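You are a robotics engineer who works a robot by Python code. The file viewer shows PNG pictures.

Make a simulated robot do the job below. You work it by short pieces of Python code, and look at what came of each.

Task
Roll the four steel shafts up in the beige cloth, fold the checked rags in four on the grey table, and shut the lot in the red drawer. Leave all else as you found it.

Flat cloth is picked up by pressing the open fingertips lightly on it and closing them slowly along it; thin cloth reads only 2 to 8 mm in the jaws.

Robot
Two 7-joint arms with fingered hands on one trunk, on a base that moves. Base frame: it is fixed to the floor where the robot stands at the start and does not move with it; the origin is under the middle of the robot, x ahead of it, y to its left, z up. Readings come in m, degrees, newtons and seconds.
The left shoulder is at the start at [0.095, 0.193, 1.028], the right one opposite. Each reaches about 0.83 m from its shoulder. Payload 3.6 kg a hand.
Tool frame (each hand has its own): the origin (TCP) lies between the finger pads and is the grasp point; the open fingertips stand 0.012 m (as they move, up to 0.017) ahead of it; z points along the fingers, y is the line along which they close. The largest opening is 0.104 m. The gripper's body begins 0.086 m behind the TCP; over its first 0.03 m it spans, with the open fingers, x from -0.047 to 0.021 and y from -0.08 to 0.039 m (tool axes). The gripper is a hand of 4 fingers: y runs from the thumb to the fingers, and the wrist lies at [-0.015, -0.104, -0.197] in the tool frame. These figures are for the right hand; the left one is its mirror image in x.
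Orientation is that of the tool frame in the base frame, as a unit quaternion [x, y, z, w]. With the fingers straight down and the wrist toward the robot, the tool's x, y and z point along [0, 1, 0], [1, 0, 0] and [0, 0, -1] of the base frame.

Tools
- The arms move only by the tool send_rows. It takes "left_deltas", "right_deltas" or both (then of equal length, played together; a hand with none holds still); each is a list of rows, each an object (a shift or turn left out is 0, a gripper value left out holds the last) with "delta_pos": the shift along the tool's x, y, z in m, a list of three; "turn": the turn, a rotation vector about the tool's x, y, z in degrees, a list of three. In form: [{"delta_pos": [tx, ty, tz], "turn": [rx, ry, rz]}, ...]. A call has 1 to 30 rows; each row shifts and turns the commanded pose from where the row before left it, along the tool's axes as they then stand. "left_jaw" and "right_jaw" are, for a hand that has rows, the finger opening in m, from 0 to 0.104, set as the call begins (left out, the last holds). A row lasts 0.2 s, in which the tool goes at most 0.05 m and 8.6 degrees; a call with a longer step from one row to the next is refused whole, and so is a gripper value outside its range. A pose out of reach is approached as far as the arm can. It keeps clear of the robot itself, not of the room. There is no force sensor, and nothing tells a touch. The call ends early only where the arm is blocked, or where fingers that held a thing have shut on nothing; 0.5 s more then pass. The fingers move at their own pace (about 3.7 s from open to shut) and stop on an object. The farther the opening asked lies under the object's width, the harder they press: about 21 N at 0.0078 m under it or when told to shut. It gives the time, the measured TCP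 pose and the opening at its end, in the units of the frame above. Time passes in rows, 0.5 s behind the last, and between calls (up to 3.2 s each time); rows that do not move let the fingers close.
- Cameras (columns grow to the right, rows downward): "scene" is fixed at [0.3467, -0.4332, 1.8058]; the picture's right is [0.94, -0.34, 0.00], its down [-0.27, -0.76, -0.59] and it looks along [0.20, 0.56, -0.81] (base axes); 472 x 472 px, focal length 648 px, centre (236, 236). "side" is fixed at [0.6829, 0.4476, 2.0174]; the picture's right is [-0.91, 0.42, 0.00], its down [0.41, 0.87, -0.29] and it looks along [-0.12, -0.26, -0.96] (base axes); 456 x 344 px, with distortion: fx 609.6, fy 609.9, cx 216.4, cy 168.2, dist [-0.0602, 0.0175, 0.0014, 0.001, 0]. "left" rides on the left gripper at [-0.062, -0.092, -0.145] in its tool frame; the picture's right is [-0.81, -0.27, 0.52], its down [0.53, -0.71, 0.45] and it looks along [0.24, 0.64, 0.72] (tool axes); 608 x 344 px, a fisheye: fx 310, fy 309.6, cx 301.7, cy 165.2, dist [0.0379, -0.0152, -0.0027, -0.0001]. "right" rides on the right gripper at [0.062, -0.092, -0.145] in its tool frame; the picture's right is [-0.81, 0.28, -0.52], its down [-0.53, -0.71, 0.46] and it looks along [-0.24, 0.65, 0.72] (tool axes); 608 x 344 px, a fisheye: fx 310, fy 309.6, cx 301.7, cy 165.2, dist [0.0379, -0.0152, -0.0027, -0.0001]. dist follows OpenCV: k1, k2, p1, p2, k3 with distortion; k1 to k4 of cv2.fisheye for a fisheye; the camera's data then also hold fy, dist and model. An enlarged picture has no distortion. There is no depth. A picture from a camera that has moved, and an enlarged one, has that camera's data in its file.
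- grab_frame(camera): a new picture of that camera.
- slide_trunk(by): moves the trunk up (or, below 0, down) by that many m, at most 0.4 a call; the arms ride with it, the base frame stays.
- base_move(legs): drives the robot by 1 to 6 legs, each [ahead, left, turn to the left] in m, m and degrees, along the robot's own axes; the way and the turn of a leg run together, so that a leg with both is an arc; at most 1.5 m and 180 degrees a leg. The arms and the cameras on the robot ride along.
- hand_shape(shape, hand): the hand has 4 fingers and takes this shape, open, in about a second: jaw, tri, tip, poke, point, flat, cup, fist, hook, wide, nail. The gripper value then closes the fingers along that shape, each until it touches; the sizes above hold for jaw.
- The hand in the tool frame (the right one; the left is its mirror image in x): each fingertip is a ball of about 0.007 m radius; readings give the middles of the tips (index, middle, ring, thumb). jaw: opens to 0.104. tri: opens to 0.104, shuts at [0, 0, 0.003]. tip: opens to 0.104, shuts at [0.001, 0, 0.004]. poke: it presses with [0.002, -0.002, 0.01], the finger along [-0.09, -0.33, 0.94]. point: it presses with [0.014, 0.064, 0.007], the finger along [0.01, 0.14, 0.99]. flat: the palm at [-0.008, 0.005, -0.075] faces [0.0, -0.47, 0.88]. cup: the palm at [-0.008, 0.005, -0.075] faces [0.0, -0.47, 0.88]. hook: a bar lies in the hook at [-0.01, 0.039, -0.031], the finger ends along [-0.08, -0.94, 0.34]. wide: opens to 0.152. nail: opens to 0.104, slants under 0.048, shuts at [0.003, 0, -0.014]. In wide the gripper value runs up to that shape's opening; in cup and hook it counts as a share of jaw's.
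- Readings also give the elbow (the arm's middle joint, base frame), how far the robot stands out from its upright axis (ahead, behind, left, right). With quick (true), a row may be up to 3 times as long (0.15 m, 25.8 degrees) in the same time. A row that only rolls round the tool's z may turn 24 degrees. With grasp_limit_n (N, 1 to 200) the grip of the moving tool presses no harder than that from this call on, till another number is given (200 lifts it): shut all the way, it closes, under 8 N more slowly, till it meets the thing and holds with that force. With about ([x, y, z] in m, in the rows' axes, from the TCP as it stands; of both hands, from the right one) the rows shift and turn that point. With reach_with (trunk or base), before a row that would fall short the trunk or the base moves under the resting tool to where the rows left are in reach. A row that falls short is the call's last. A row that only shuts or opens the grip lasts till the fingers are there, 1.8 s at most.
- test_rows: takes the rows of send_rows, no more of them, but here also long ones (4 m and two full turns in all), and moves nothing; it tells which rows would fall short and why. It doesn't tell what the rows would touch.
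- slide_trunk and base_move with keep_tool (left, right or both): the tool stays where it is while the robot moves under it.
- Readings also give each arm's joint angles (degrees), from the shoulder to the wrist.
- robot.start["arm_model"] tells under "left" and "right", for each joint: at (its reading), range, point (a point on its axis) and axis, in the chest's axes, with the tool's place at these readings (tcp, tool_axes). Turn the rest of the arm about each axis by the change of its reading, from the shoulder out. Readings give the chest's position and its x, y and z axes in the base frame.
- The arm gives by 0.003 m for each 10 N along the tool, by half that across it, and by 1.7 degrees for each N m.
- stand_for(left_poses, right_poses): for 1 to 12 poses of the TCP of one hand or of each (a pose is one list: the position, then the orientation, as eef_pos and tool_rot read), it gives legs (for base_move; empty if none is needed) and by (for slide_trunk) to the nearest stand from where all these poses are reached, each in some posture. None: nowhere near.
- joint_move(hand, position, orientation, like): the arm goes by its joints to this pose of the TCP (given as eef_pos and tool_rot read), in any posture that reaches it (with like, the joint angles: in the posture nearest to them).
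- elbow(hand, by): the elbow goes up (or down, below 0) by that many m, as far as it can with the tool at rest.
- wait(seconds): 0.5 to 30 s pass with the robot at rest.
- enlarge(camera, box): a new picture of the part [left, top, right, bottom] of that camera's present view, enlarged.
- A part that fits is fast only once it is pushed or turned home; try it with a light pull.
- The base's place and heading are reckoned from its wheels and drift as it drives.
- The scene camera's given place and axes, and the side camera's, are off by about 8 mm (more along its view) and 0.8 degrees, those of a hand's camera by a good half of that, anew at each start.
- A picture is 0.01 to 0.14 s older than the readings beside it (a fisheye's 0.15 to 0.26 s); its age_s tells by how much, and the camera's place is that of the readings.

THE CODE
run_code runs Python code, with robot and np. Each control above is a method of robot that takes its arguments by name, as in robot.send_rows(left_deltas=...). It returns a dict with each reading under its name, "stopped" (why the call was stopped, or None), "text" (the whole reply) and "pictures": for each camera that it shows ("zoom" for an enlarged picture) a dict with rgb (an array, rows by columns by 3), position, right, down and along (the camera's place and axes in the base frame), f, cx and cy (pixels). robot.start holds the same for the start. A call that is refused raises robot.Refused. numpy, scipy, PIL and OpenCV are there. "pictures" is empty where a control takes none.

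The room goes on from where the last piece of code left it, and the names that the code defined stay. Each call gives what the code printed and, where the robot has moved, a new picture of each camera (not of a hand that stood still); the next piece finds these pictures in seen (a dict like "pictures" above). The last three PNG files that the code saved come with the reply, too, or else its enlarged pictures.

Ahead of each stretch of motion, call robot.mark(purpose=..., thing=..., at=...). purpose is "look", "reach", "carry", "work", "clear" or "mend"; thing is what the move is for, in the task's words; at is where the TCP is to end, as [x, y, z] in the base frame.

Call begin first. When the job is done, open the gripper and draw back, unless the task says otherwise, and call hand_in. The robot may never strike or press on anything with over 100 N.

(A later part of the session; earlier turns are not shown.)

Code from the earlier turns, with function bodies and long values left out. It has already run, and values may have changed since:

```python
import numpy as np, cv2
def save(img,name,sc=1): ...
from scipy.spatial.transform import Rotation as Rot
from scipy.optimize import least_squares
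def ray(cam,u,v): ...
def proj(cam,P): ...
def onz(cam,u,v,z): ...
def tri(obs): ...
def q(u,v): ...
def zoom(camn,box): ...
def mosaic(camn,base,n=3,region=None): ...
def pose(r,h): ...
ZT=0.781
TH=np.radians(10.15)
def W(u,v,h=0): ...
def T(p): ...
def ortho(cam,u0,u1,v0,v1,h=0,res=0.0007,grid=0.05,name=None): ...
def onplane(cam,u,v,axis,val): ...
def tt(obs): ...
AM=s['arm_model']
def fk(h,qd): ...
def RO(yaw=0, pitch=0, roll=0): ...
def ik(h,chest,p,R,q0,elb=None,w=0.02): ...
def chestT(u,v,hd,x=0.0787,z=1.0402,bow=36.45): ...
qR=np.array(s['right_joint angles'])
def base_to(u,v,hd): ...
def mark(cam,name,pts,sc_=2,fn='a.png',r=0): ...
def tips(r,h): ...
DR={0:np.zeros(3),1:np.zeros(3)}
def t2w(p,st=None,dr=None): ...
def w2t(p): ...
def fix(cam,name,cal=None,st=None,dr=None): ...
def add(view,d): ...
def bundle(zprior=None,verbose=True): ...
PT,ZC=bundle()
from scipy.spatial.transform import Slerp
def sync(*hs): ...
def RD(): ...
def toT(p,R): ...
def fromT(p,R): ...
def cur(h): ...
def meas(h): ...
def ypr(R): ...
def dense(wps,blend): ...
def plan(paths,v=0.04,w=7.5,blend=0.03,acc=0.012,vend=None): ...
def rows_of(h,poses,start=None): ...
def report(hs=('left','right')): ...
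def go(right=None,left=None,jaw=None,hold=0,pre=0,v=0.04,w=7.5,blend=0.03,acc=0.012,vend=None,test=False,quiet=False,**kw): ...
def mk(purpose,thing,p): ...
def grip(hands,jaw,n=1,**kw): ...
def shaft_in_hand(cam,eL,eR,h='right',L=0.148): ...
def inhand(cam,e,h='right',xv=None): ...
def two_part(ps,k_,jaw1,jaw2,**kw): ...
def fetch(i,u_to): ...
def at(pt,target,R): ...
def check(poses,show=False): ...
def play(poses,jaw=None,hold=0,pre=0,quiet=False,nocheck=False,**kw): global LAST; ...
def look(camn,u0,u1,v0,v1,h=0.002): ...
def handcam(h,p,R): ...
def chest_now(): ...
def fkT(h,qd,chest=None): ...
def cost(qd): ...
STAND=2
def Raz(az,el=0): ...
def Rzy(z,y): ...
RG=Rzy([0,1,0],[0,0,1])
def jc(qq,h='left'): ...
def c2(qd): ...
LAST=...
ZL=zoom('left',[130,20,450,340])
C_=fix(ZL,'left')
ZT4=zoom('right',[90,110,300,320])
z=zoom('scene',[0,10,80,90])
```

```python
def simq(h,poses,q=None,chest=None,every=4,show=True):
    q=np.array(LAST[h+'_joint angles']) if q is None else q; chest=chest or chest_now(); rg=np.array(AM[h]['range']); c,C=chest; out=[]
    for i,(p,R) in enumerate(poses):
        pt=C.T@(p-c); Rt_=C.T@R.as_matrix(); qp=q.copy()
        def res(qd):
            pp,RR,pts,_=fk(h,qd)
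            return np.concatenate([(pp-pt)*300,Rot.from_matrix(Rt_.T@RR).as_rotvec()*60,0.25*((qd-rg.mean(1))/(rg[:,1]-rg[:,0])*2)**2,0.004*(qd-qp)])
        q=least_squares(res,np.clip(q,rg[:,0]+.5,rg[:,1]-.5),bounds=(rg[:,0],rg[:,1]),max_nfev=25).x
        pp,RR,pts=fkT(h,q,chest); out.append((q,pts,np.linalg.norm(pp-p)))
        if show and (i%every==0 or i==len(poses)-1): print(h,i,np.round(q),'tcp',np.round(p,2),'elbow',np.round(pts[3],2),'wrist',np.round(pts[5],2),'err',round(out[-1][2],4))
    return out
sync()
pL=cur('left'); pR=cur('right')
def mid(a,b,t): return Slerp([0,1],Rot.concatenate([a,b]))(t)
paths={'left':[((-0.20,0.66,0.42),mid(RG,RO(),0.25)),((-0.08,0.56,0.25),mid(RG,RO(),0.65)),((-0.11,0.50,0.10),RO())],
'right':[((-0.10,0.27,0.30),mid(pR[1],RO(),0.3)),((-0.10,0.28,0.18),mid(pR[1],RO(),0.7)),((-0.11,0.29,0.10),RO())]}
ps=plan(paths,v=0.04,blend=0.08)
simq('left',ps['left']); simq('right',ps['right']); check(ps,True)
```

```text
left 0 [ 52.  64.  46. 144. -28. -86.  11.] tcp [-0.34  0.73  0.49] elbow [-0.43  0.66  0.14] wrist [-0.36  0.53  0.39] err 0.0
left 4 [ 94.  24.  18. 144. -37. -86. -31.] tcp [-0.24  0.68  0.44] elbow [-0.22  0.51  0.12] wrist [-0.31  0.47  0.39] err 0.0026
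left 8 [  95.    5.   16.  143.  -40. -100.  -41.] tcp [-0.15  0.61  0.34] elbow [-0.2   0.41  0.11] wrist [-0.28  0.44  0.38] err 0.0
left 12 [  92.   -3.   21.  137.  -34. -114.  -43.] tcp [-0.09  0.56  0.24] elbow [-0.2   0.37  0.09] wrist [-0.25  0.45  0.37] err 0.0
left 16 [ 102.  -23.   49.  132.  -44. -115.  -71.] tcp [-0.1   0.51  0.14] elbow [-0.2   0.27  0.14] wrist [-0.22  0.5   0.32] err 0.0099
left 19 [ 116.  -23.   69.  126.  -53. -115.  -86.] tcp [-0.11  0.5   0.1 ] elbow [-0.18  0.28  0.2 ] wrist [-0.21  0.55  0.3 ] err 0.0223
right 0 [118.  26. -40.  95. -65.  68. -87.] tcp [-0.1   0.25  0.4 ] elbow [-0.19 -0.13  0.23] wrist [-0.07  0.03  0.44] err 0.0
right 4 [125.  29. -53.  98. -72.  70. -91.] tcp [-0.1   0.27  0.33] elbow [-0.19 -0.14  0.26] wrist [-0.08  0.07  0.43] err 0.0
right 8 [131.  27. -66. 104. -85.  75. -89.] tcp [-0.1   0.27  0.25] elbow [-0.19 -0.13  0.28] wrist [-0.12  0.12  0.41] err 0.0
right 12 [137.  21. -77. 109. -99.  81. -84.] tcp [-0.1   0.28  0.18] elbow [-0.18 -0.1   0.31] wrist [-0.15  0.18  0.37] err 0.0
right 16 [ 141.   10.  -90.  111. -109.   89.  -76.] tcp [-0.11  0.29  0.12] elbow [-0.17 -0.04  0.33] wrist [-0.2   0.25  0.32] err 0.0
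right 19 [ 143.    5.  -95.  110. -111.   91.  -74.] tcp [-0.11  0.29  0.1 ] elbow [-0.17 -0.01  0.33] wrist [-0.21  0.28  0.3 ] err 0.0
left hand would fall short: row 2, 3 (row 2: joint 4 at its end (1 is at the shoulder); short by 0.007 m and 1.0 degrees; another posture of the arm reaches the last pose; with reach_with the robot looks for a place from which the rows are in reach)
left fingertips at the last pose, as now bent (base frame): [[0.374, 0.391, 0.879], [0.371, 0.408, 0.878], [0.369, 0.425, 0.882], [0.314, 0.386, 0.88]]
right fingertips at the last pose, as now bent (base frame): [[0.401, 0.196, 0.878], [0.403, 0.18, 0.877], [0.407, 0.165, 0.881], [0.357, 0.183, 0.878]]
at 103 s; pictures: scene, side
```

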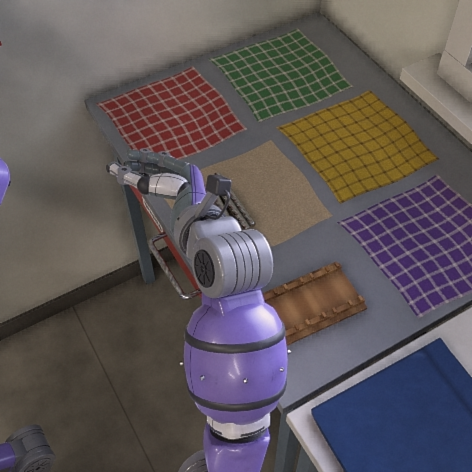

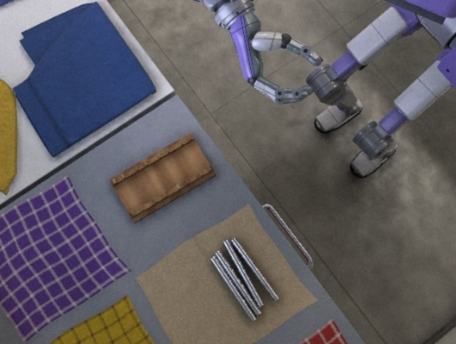

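```python
ch=chest_now(); qn=np.array(LAST['left_joint angles'])
pt_=np.array([-0.09,0.51,0.11])
qt,e,pts=ik('left',ch,pt_,RO(),np.array([118,45,-85,130,50,-85,85.]),elb=0.24); print(np.round(qt),e,pts[3],jc(qt))
for t in np.linspace(0,1,11):
    p,R,pts=fkT('left',qn+(qt-qn)*t); print(round(t,1),'tcp',np.round(p,2),'wrist',np.round(pts[5],2),'elbow',np.round(pts[3],2))
for base in[(-0.39,0.19,0),(-0.36,0.19,0),(-0.39,0.19,8)]:
    print(base)
    for h,p,R in [('right',(0.046,0.309,0.01),RO()),('left',(0.046,0.511,0.01),RO()),('right',(0.28,0.305,0.01),RO()),('left',(0.28,0.505,0.01),RO()),('right',(0.17,0.309,0.03),RO(0,15)),('left',(0.17,0.511,0.03),RO(0,15)),('right',(0.0,0.309,0.02),RO(0,-10)),('left',(0.0,0.511,0.02),RO(0,-10))]:
        qq,e,pts=ik(h,chestT(*base),np.array(p),R,qt if h=='left' else qR); print('  ',h,p,np.round(qq),round(e,4),np.round(pts[3],2))
```

```text
[ 94.  85. -43. 126.  73. -74.  40.] 5.728426053139335e-07 [-0.4285  0.6817  0.2402] 0.54
0.0 tcp [-0.34  0.73  0.49] wrist [-0.36  0.53  0.39] elbow [-0.44  0.67  0.14]
0.1 tcp [-0.26  0.72  0.49] wrist [-0.34  0.53  0.39] elbow [-0.43  0.67  0.15]
0.2 tcp [-0.19  0.69  0.47] wrist [-0.31  0.52  0.39] elbow [-0.42  0.67  0.17]
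0.3 tcp [-0.13  0.66  0.44] wrist [-0.29  0.51  0.39] elbow [-0.42  0.67  0.18]
0.4 tcp [-0.09  0.63  0.4 ] wrist [-0.27  0.51  0.38] elbow [-0.41  0.67  0.19]
0.5 tcp [-0.06  0.6   0.35] wrist [-0.26  0.5   0.37] elbow [-0.41  0.67  0.2 ]
0.6 tcp [-0.04  0.58  0.3 ] wrist [-0.24  0.5   0.36] elbow [-0.41  0.68  0.21]
0.7 tcp [-0.04  0.56  0.24] wrist [-0.23  0.5   0.35] elbow [-0.41  0.68  0.22]
0.8 tcp [-0.05  0.54  0.19] wrist [-0.21  0.51  0.34] elbow [-0.42  0.68  0.23]
0.9 tcp [-0.06  0.52  0.15] wrist [-0.2   0.51  0.32] elbow [-0.42  0.68  0.23]
1.0 tcp [-0.09  0.51  0.11] wrist [-0.19  0.53  0.31] elbow [-0.43  0.68  0.24]
(-0.39, 0.19, 0)
   right (0.046, 0.309, 0.01) [ 128.    1.  -99.  113. -126.   95.  -68.] 0.0 [0.02 0.02 0.25]
   left (0.046, 0.511, 0.01) [ 79.  95. -54. 136.  55. -54.  55.] 0.0 [-0.29  0.7   0.26]
   right (0.28, 0.305, 0.01) [ 124.   -5.  -94.   57. -125.   70. -111.] 0.0 [0.01 0.05 0.23]
   left (0.28, 0.505, 0.01) [ 99.  51. -55.  82.  56. -67.  26.] 0.0 [-0.1   0.61  0.16]
   right (0.17, 0.309, 0.03) [ 127.    1.  -91.   75. -111.   84. -104.] 0.0 [0.02 0.02 0.25]
   left (0.17, 0.511, 0.03) [101.  62. -56.  98.  69. -83.  30.] 0.0 [-0.14  0.65  0.19]
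   right (0.0, 0.309, 0.02) [ 132.   -6. -104.  123. -129.  105.  -52.] 0.0 [0.01 0.06 0.27]
   left (0.0, 0.511, 0.02) [ 23. 140. -36. 144. -31. -31. 156.] 0.0173 [-0.22  0.6   0.46]
(-0.36, 0.19, 0)
   right (0.046, 0.309, 0.01) [ 129.   -1. -100.  117. -124.   98.  -62.] 0.0 [0.05 0.03 0.26]
   left (0.046, 0.511, 0.01) [ 81. 102. -59. 141.  52. -51.  58.] 0.0 [-0.28  0.69  0.28]
   right (0.28, 0.305, 0.01) [ 124.   -1.  -94.   68. -127.   74. -104.] 0.0 [0.05 0.03 0.23]
   left (0.28, 0.505, 0.01) [ 96.  56. -54.  91.  56. -67.  30.] 0.0 [-0.09  0.63  0.17]
   right (0.17, 0.309, 0.03) [ 127.    2.  -91.   84. -111.   86.  -98.] 0.0 [0.05 0.01 0.25]
   left (0.17, 0.511, 0.03) [ 98.  67. -55. 105.  70. -83.  34.] 0.0 [-0.13  0.66  0.19]
   right (0.0, 0.309, 0.02) [ 134.  -10. -104.  126. -126.  107.  -45.] 0.0 [0.04 0.08 0.28]
   left (0.0, 0.511, 0.02) [ 35. 135. -47. 144. -35. -23. 152.] 0.0322 [-0.24  0.62  0.45]
(-0.39, 0.19, 8)
   right (0.046, 0.309, 0.01) [ 129.   11. -100.  119. -126.   98.  -63.] 0.0 [0.04 0.03 0.25]
   left (0.046, 0.511, 0.01) [ 82.  78. -51. 132.  54. -66.  48.] 0.0 [-0.29  0.7   0.2 ]
   right (0.28, 0.305, 0.01) [ 124.    9.  -93.   70. -127.   74. -105.] 0.0 [0.04 0.03 0.23]
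   left (0.28, 0.505, 0.01) [104.  38. -59.  74.  54. -66.  23.] 0.0 [-0.1   0.6   0.16]
   right (0.17, 0.309, 0.03) [ 127.   13.  -90.   85. -111.   86.  -99.] 0.0 [0.04 0.01 0.25]
   left (0.17, 0.511, 0.03) [107.  49. -61.  91.  67. -84.  29.] 0.0 [-0.14  0.64  0.19]
   right (0.0, 0.309, 0.02) [ 134.    1. -105.  128. -127.  108.  -46.] 0.0 [0.04 0.08 0.28]
   left (0.0, 0.511, 0.02) [ 11. 147. -18. 144. -22. -36. 155.] 0.0065 [-0.22  0.59  0.47]
at 103 s; pictures: none, as the robot has not moved
```

```python
mk('reach','beige cloth',(0.046,0.309,0.012))
Rr_=RO(-9.5); pR=cur('right')
go(right=[((-0.11,0.25,0.29),mid(pR[1],Rr_,0.3)),((-0.12,0.245,0.17),mid(pR[1],Rr_,0.7)),((-0.13,0.235,0.09),Rr_)],v=0.045,blend=0.08)
pt_=np.array([-0.095,0.45,0.10])
qt,e,pts=ik('left',chest_now(),pt_,Rr_,np.array([100,65,-60,130,60,-75,50.]),elb=0.2); print(np.round(qt),e,pts[3])
assert max(fkT('left',qn+(qt-qn)*t)[0][1] for t in np.linspace(0,1,11))<0.74
pw,Rw=fromT(pt_,Rr_)
LAST=robot.joint_move(hand='left',position=[float(a) for a in pw],orientation=[float(a) for a in Rw.as_quat()],like=[float(a) for a in qt])
sync(); report(); print(LAST['stopped'],LAST['time'])
```

```text
t 106.2 rows 16
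 right at [-0.1304  0.235   0.0906] ypr [-9.8  0.2  0.2] off [-0.4  0.   0.6] open 0.0312 elbow [-0.17 -0.04  0.32] q [141, 11, -94, 120, -111, 100, -62]
    tips [[0.0052, 0.0225, 0.0027], [-0.0105, 0.0221, 0.0039], [-0.0271, 0.0233, 0.0004], [0.0002, -0.0234, 0.0025]] tip h [0.0879 0.0866 0.0901 0.0882]
[ 83.  75. -30. 130.  70. -80.  38.] 2.6558277634162314e-07 [-0.3928  0.6704  0.2   ]
 left at [-0.0954  0.4495  0.1001] ypr [-9.6  0.1  0.1] off [0. 0. 0.] open 0.0434 elbow [-0.39  0.67  0.2 ] q [81, 74, -28, 130, 70, -81, 38]
    tips [[-0.0061, 0.0285, 0.0042], [0.0107, 0.029, 0.0039], [0.0279, 0.0299, -0.0003], [-0.0001, -0.0313, 0.0028]] tip h [0.0959 0.0962 0.1004 0.0973]
 right at [-0.1303  0.2352  0.09  ] ypr [-9.7  0.2  0.3] off [0. 0. 0.] open 0.0312 elbow [-0.17 -0.04  0.32] q [141, 11, -94, 120, -111, 99, -62]
    tips [[0.0052, 0.0225, 0.0027], [-0.0105, 0.0221, 0.0039], [-0.0271, 0.0233, 0.0004], [0.0002, -0.0234, 0.0025]] tip h [0.0873 0.086  0.0894 0.0876]
None 109.0
at 109 s; pictures: scene, right, left, side
```

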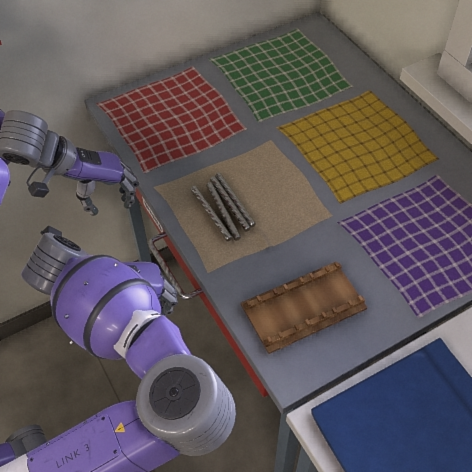

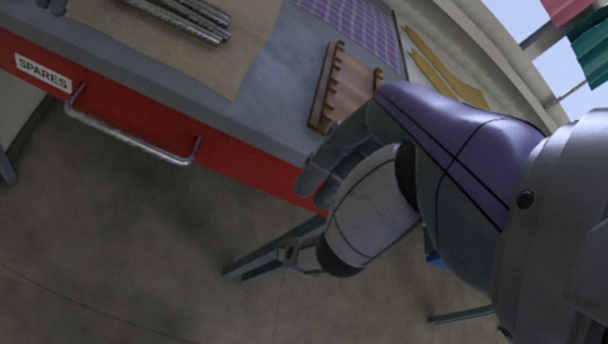

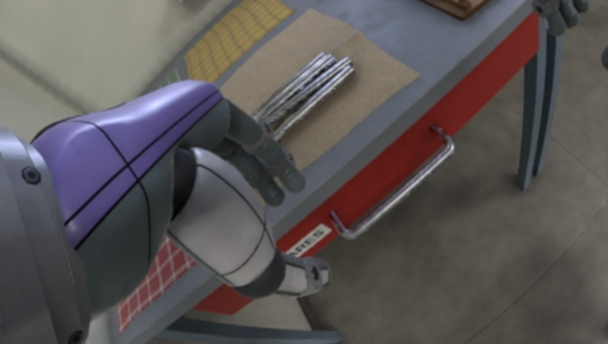

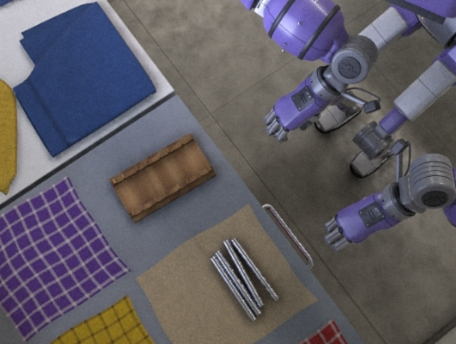

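```python
def base_to(u,v,hd):
    x,y,th=LAST['robot x, y, heading']; tgt=w2t(W(u,v))[:2]-np.array([x,y]); turn=np.degrees(TH-DR[STAND][2])+hd-th
    a=np.radians(th+turn/2); c,sn=np.cos(a),np.sin(a); k_=1/np.sinc(np.radians(turn)/2/np.pi)
    return [float(k_*(c*tgt[0]+sn*tgt[1])),float(k_*(-sn*tgt[0]+c*tgt[1])),float(turn)]
def walk(*legs_to,**kw):
    global LAST,STAND
    LAST=robot.base_move(legs=[base_to(*legs_to[0])],**kw); DR[STAND+1]=DR[STAND].copy(); STAND+=1; sync()
    x,y,th=LAST['robot x, y, heading']; print('base',T(t2w([x,y,ZT]))[:2],round(th-np.degrees(TH-DR[STAND][2]),1),LAST['stopped'],'t',LAST['time']); report()
walk((-0.385,0.17,10))
ZR5=zoom('right',[60,0,370,300]); ZL6=zoom('left',[240,0,560,300])
LM={n:PT[n] for n in('bNR','bNL','pNL','pFL','yNR','yFR','yNL','rNR','rFR','gNR','pNR')}
mark(ZR5,'right',LM,2,'a.png'); mark(ZL6,'left',LM,2,'b.png')
```

```text
base [-0.3852  0.1691] 9.4 None t 110.8
 left at [0.0463 0.5075 0.0999] ypr [-0.7 -0.   0.2] off [0. 0. 0.] open 0.0434 elbow [-0.28  0.68  0.2 ] q [81, 74, -28, 130, 69, -81, 38]
    tips [[-0.0061, 0.0285, 0.0042], [0.0107, 0.029, 0.0039], [0.0279, 0.0299, -0.0003], [-0.0001, -0.0313, 0.0028]] tip h [0.0957 0.096  0.1003 0.0971]
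 right at [0.0448 0.2902 0.0896] ypr [-1.  0.  0.] off [0. 0. 0.] open 0.0312 elbow [0.05 0.01 0.32] q [141, 11, -94, 120, -111, 100, -62]
    tips [[0.0052, 0.0225, 0.0027], [-0.0105, 0.0221, 0.0039], [-0.0271, 0.0233, 0.0004], [0.0002, -0.0234, 0.0025]] tip h [0.0869 0.0857 0.0892 0.0871]
a.png bNR [ 794.5 1041.7]
a.png pNL [1078.8  471.9]
a.png pFL [1159.   246.3]
a.png yNR [1033.8  388.8]
a.png yFR [1128.5  195.6]
a.png yNL [538.    8.3]
b.png bNL [ 321.  1067.5]
b.png pNL [591.  132.6]
b.png pFL [344.8  15.6]
b.png yNR [476.8 166.6]
b.png yFR [283.8  42.6]
b.png yNL [ 55.1 492.5]
b.png rNR [ 193.2 1136.9]
b.png rFR [ 33.4 594. ]
b.png gNR [ 13.6 560.2]
at 111 s; pictures: scene, right, left, side, a.png, b.png
```

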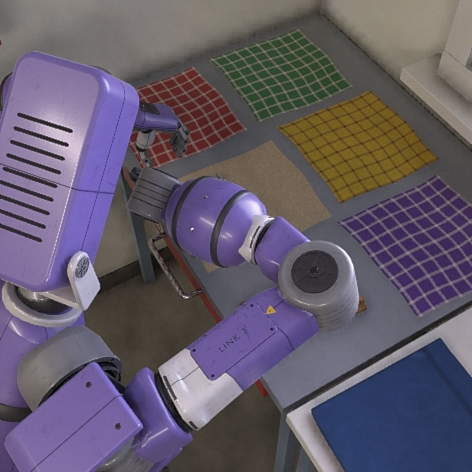

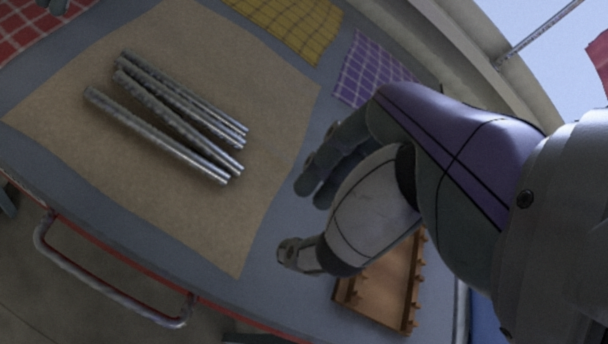

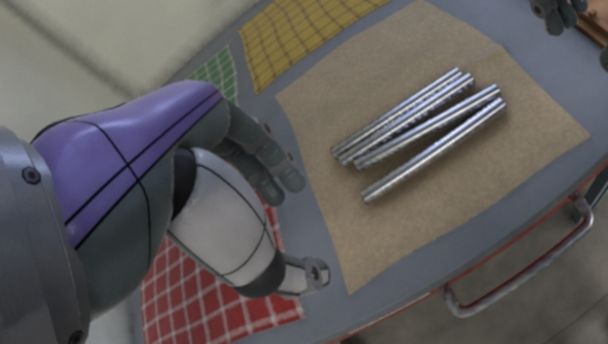

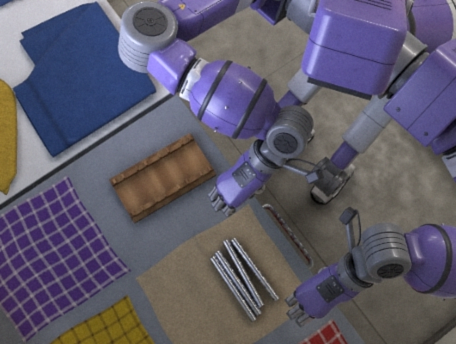

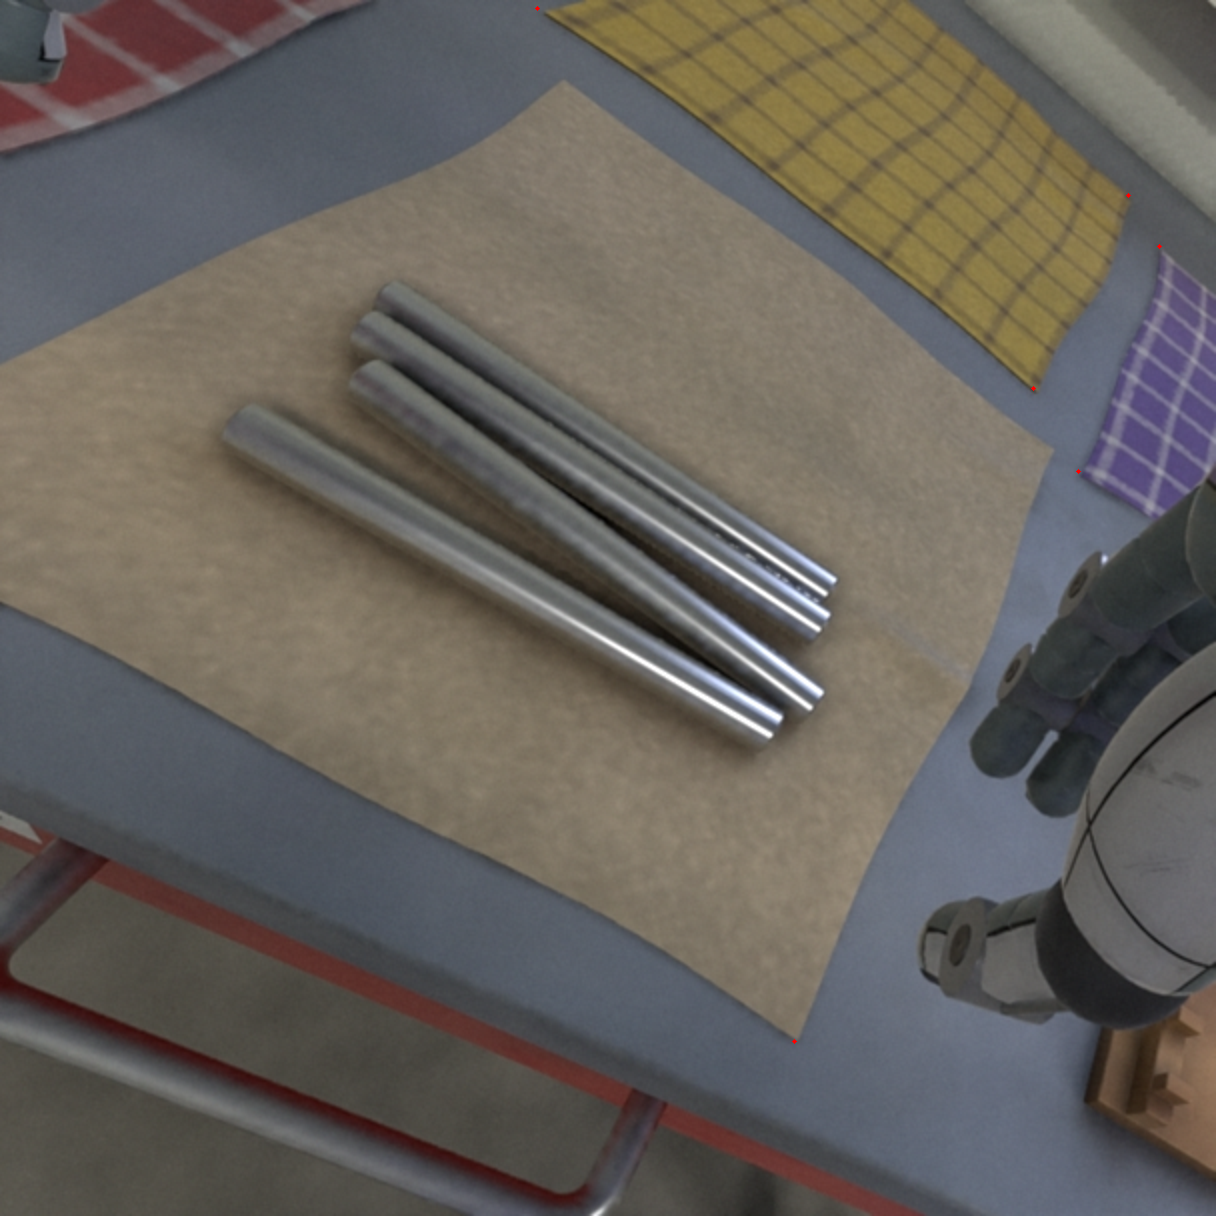

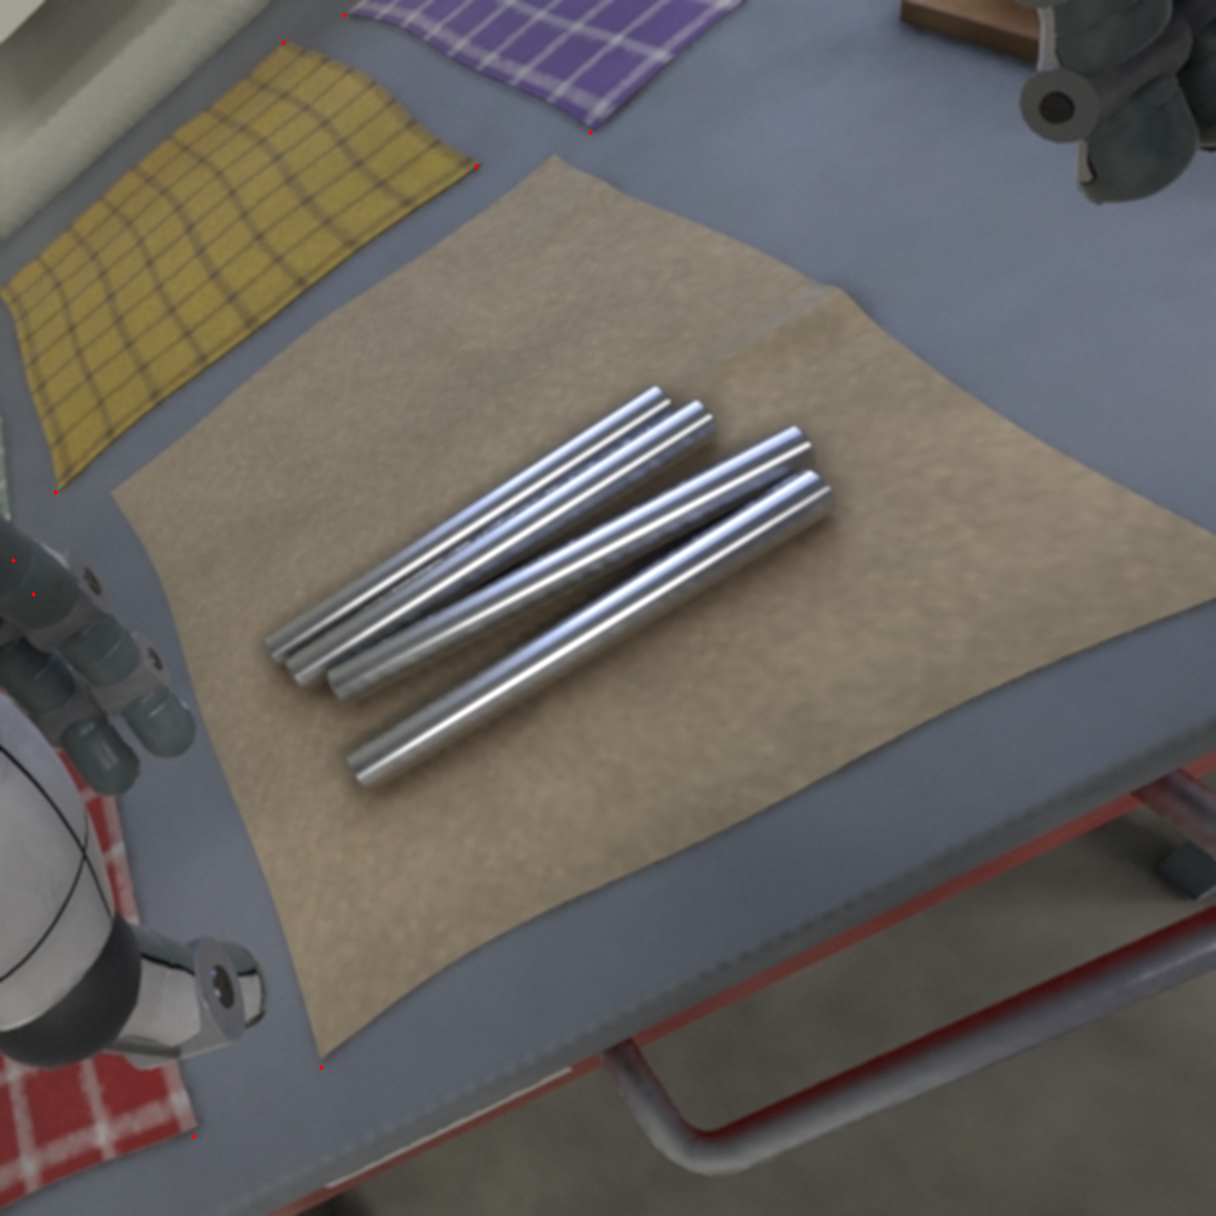

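```python
go(right=[((0.048,0.309,0.04),RO()),((0.048,0.309,0.009),RO())],left=[((0.050,0.510,0.04),RO()),((0.050,0.510,0.009),RO())],jaw=0.032,v=0.02,acc=0.008,vend=0.002,blend=0.015)
def both(box=(200,120,400,320),sc_=1.25,fn='a.png',hands=('left','right')):
    global ZL,ZR
    ims=[]
    if 'left' in hands: ZL=zoom('left',[608-box[2],box[1],608-box[0],box[3]]); ims.append(ZL['rgb'])
    if 'right' in hands: ZR=zoom('right',list(box)); ims.append(ZR['rgb'])
    save(np.hstack(ims),fn,sc_)
both()
```

```text
t 113.5 rows 11
 right at [0.0479 0.3092 0.0113] ypr [0.2 0.2 0. ] off [-0.1  0.2  2.3] open 0.033 elbow [0.05 0.03 0.28] q [133, 6, -103, 116, -122, 95, -59]
    tips [[0.0059, 0.0229, 0.0029], [-0.0114, 0.0233, 0.0039], [-0.027, 0.0243, 0.0004], [0.0001, -0.0238, 0.0025]] tip h [0.0083 0.0073 0.0108 0.0089]
 left at [0.051  0.5099 0.0117] ypr [-0.3 -0.4  0. ] off [ 1.  -0.1  2.7] open 0.033 elbow [-0.3   0.68  0.18] q [67, 76, -33, 130, 56, -67, 41]
    tips [[-0.0066, 0.0229, 0.0041], [0.0109, 0.0231, 0.0038], [0.0276, 0.0239, -0.0002], [0.0002, -0.0235, 0.0027]] tip h [0.0078 0.0081 0.0121 0.0088]
at 113 s; pictures: scene, right, left, side, a.png
```

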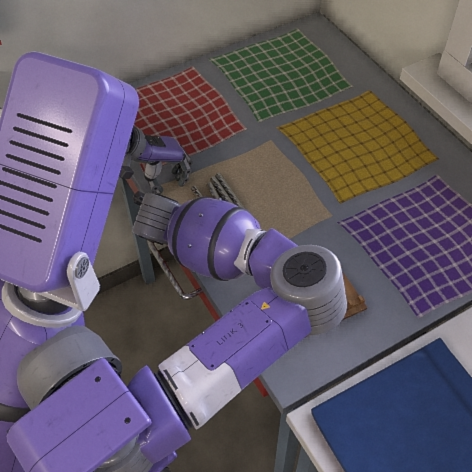

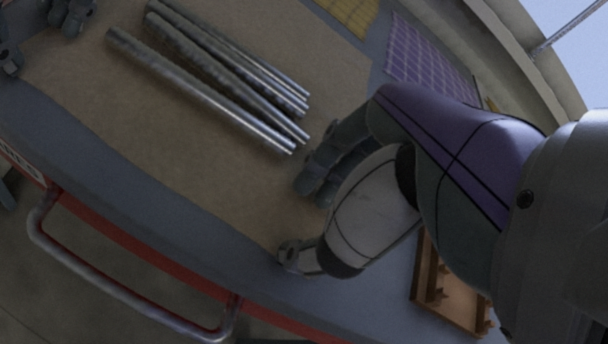

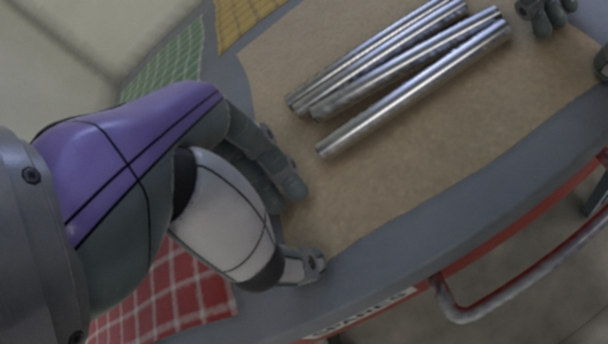

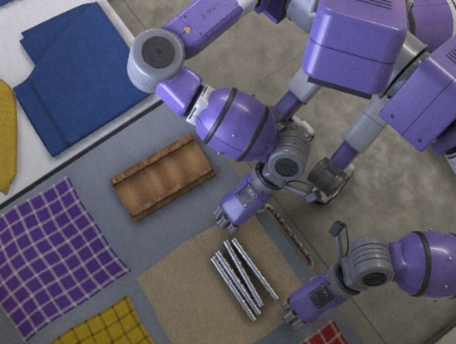

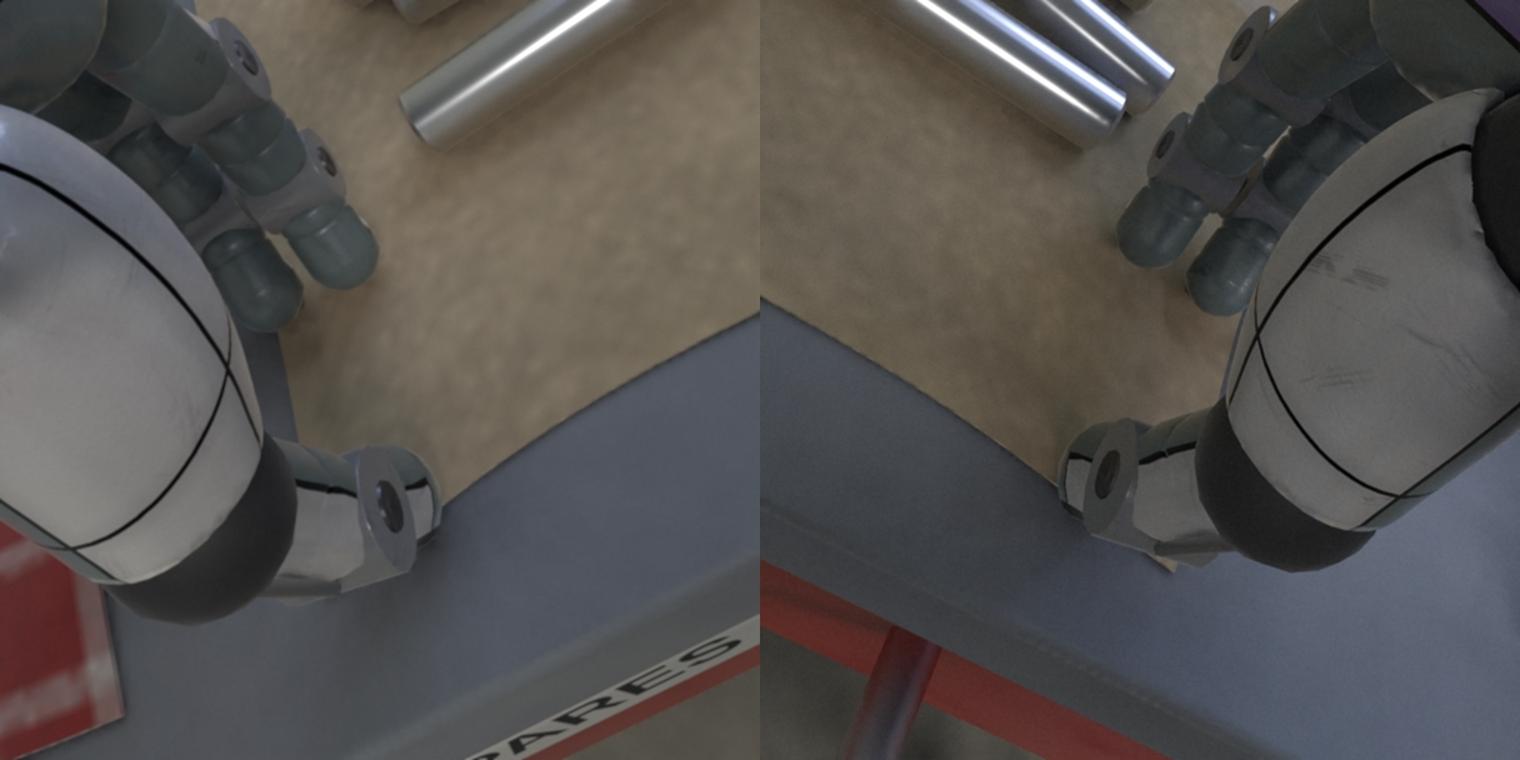

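```python
mk('work','beige cloth',(0.058,0.309,0.009))
ps={'right':[(np.array([0.048+0.010*t,0.309,0.0092]),RO(0,-2*min(1,t*3))) for t in np.linspace(1/7,1,7)],
    'left':[(np.array([0.050+0.010*t,0.510,0.0095]),RO(0,-2*min(1,t*3))) for t in np.linspace(1/7,1,7)]}
play(ps,jaw=0.0,hold=2,grasp_limit_n=20)
both()
```

```text
t 115.8 rows 9
 right at [0.0579 0.3092 0.0123] ypr [ 0.1 -2.2  0.1] off [-0.1  0.2  3.1] open 0.0 elbow [0.05 0.03 0.28] q [134, 6, -104, 116, -124, 95, -59]
    tips [[0.0062, 0.0044, 0.0055], [-0.0113, 0.001, 0.0052], [-0.0274, 0.0002, -0.0006], [0.0005, -0.0087, 0.004]] tip h [0.007  0.0071 0.0129 0.008 ]
 left at [0.0595 0.5092 0.0126] ypr [ 0.1 -2.1 -0.3] off [-0.5 -0.8  3.1] open 0.0 elbow [-0.29  0.68  0.18] q [67, 75, -33, 129, 54, -66, 42]
    tips [[-0.0061, 0.0013, 0.0036], [0.0112, 0.0001, 0.0041], [0.0278, 0.0006, 0.0004], [0.0014, -0.0053, 0.0038]] tip h [0.0091 0.0084 0.0121 0.0086]
at 116 s; pictures: scene, right, left, side, a.png
```

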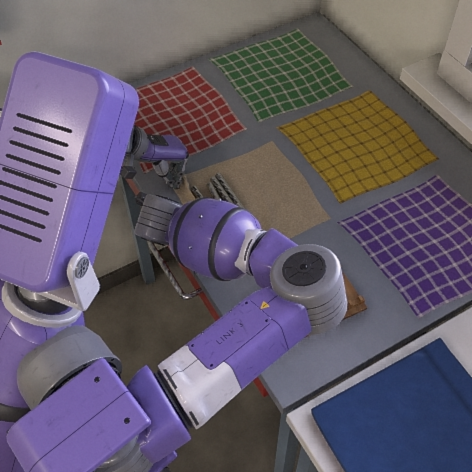

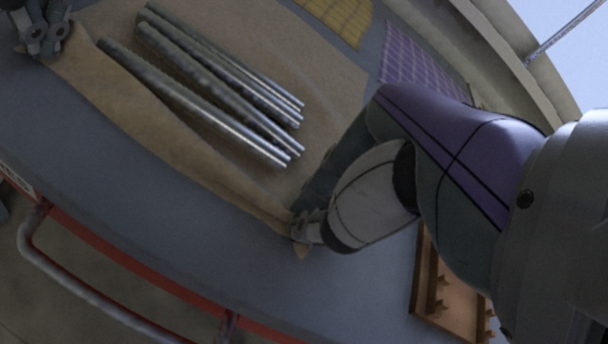

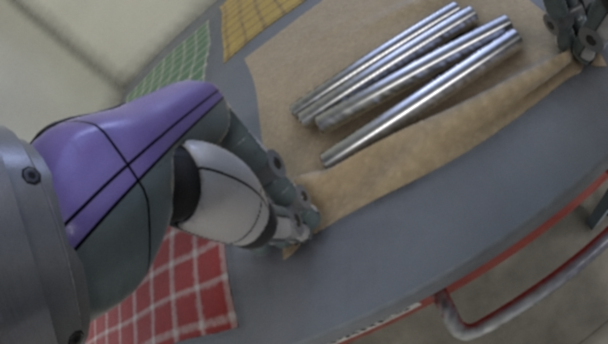

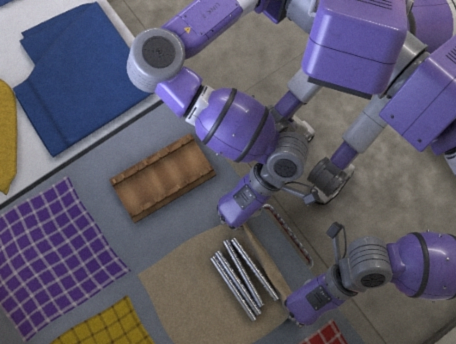

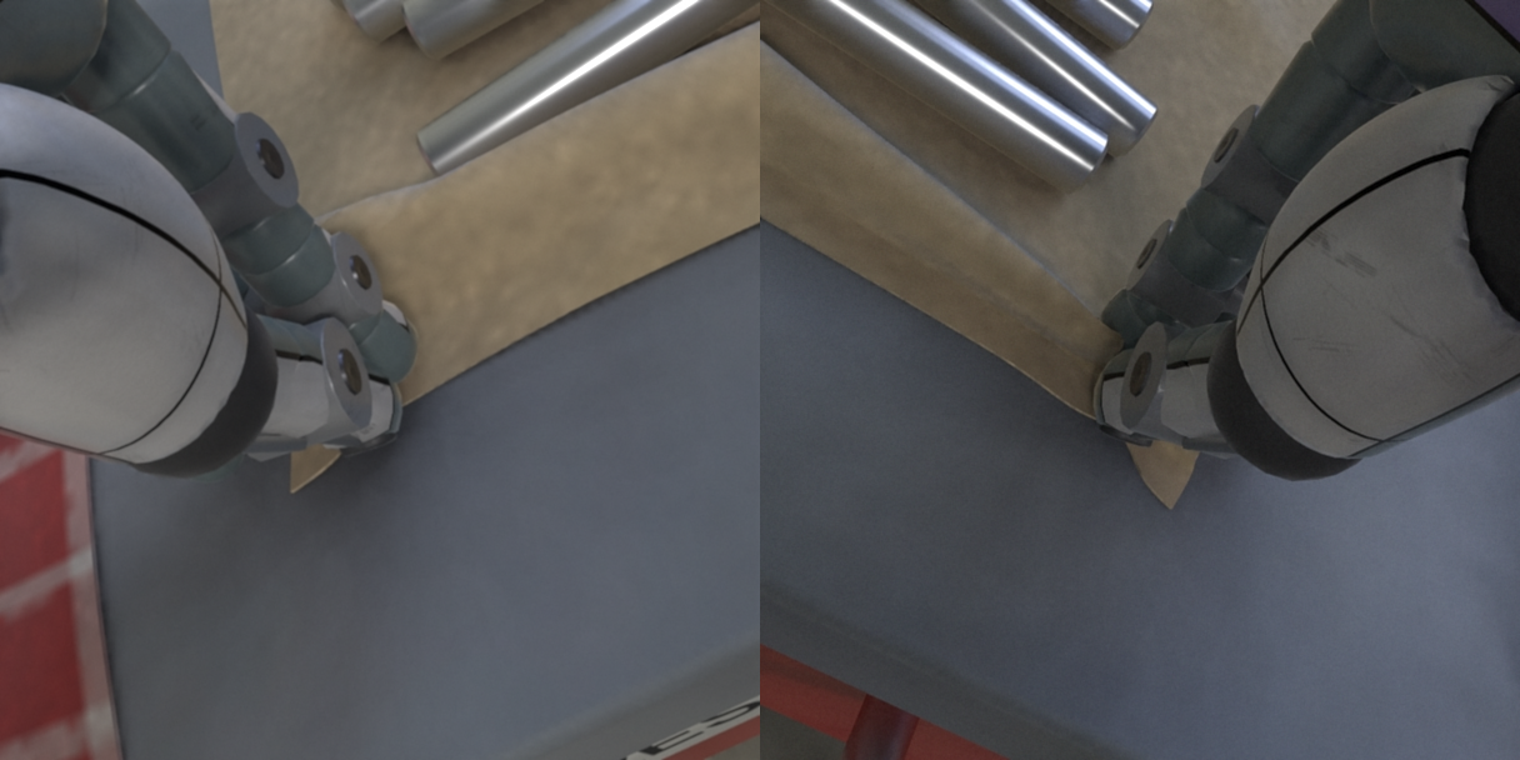

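```python
mk('mend','beige cloth',(0.072,0.506,0.008))
go(left=[((0.058,0.509,0.028),RO(0,-1)),((0.070,0.506,0.036),RO(0,-1))],jaw=0.032,v=0.008,acc=0.005,blend=0.008,hold=1)
both(box=(160,100,400,320))
A_=look('side',0,0.2,0.27,0.56); ortho(A_,-0.02,0.2,0.26,0.56,0.002,res=0.0004,name='b.png');
```

```text
t 118.0 rows 7
 left at [0.0703 0.506  0.0366] ypr [-0.  -1.2  0.2] off [0.3 0.  0.6] open 0.0317 elbow [-0.27  0.67  0.17] q [73, 71, -32, 128, 57, -74, 39]
    tips [[-0.0062, 0.0227, 0.0041], [0.0108, 0.0228, 0.0037], [0.0285, 0.0235, 0.0003], [-0.0004, -0.0235, 0.0031]] tip h [0.0329 0.0334 0.0369 0.033 ]
at 118 s; pictures: scene, left, side, a.png, b.png
```

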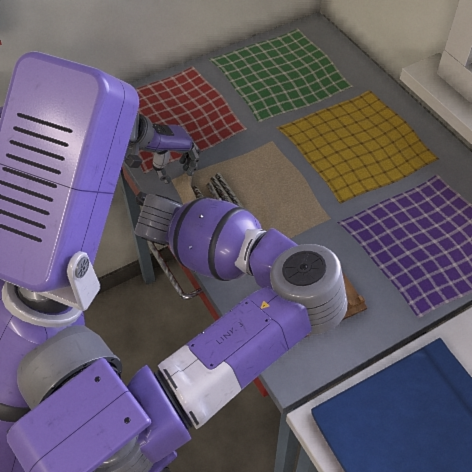

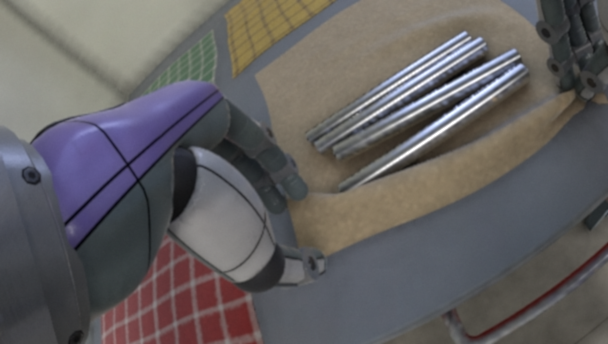

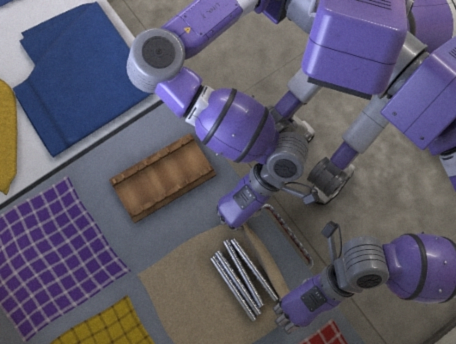

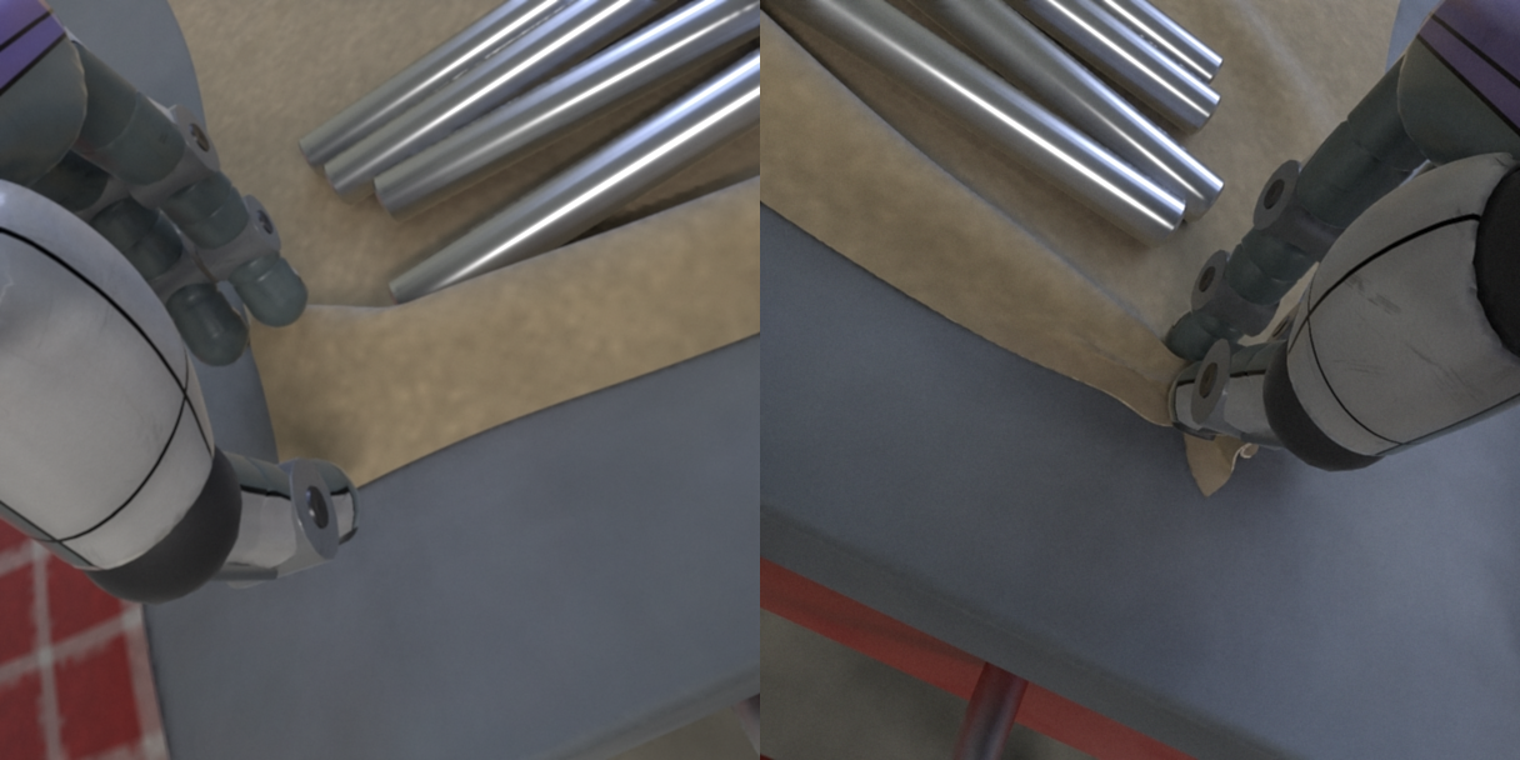

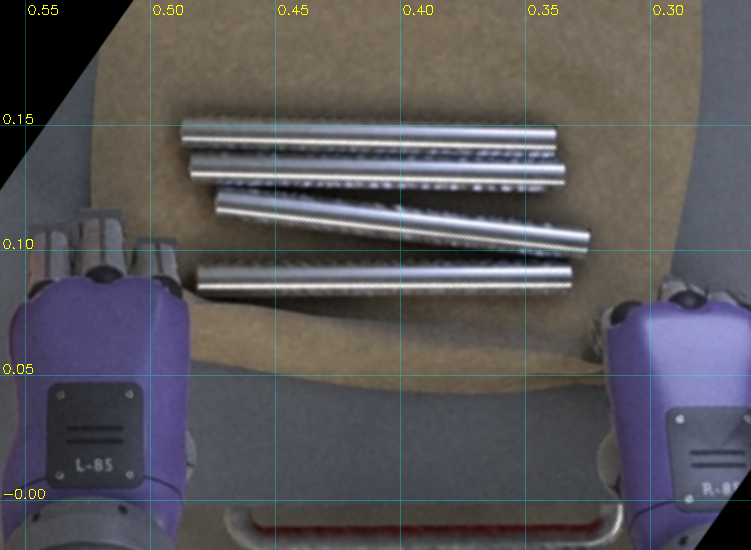

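```python
go(left=[((0.076,0.506,0.028),RO(0,-0.5)),((0.076,0.506,0.0085),RO(0,-0.5))],v=0.008,acc=0.005,vend=0.003,blend=0.005,quiet=True)
play({'left':[(np.array([0.076-0.004*t,0.506,0.0085]),RO(0,-0.5)) for t in np.linspace(1/7,1,7)]},jaw=0.0,hold=2,grasp_limit_n=20)
both(box=(160,100,400,320))
```

```text
t 123.5 rows 9
 left at [0.0724 0.5063 0.0119] ypr [ 0.2 -0.8 -0.2] off [0.4 0.3 3.4] open 0.0 elbow [-0.27  0.67  0.16] q [70, 70, -34, 126, 54, -70, 39]
    tips [[-0.007, 0.0028, 0.0044], [0.0087, -0.0011, 0.0044], [0.0284, 0.0002, -0.0002], [0.0003, 0.0011, 0.0029]] tip h [0.0076 0.0074 0.012  0.009 ]
at 124 s; pictures: scene, left, side, a.png
```

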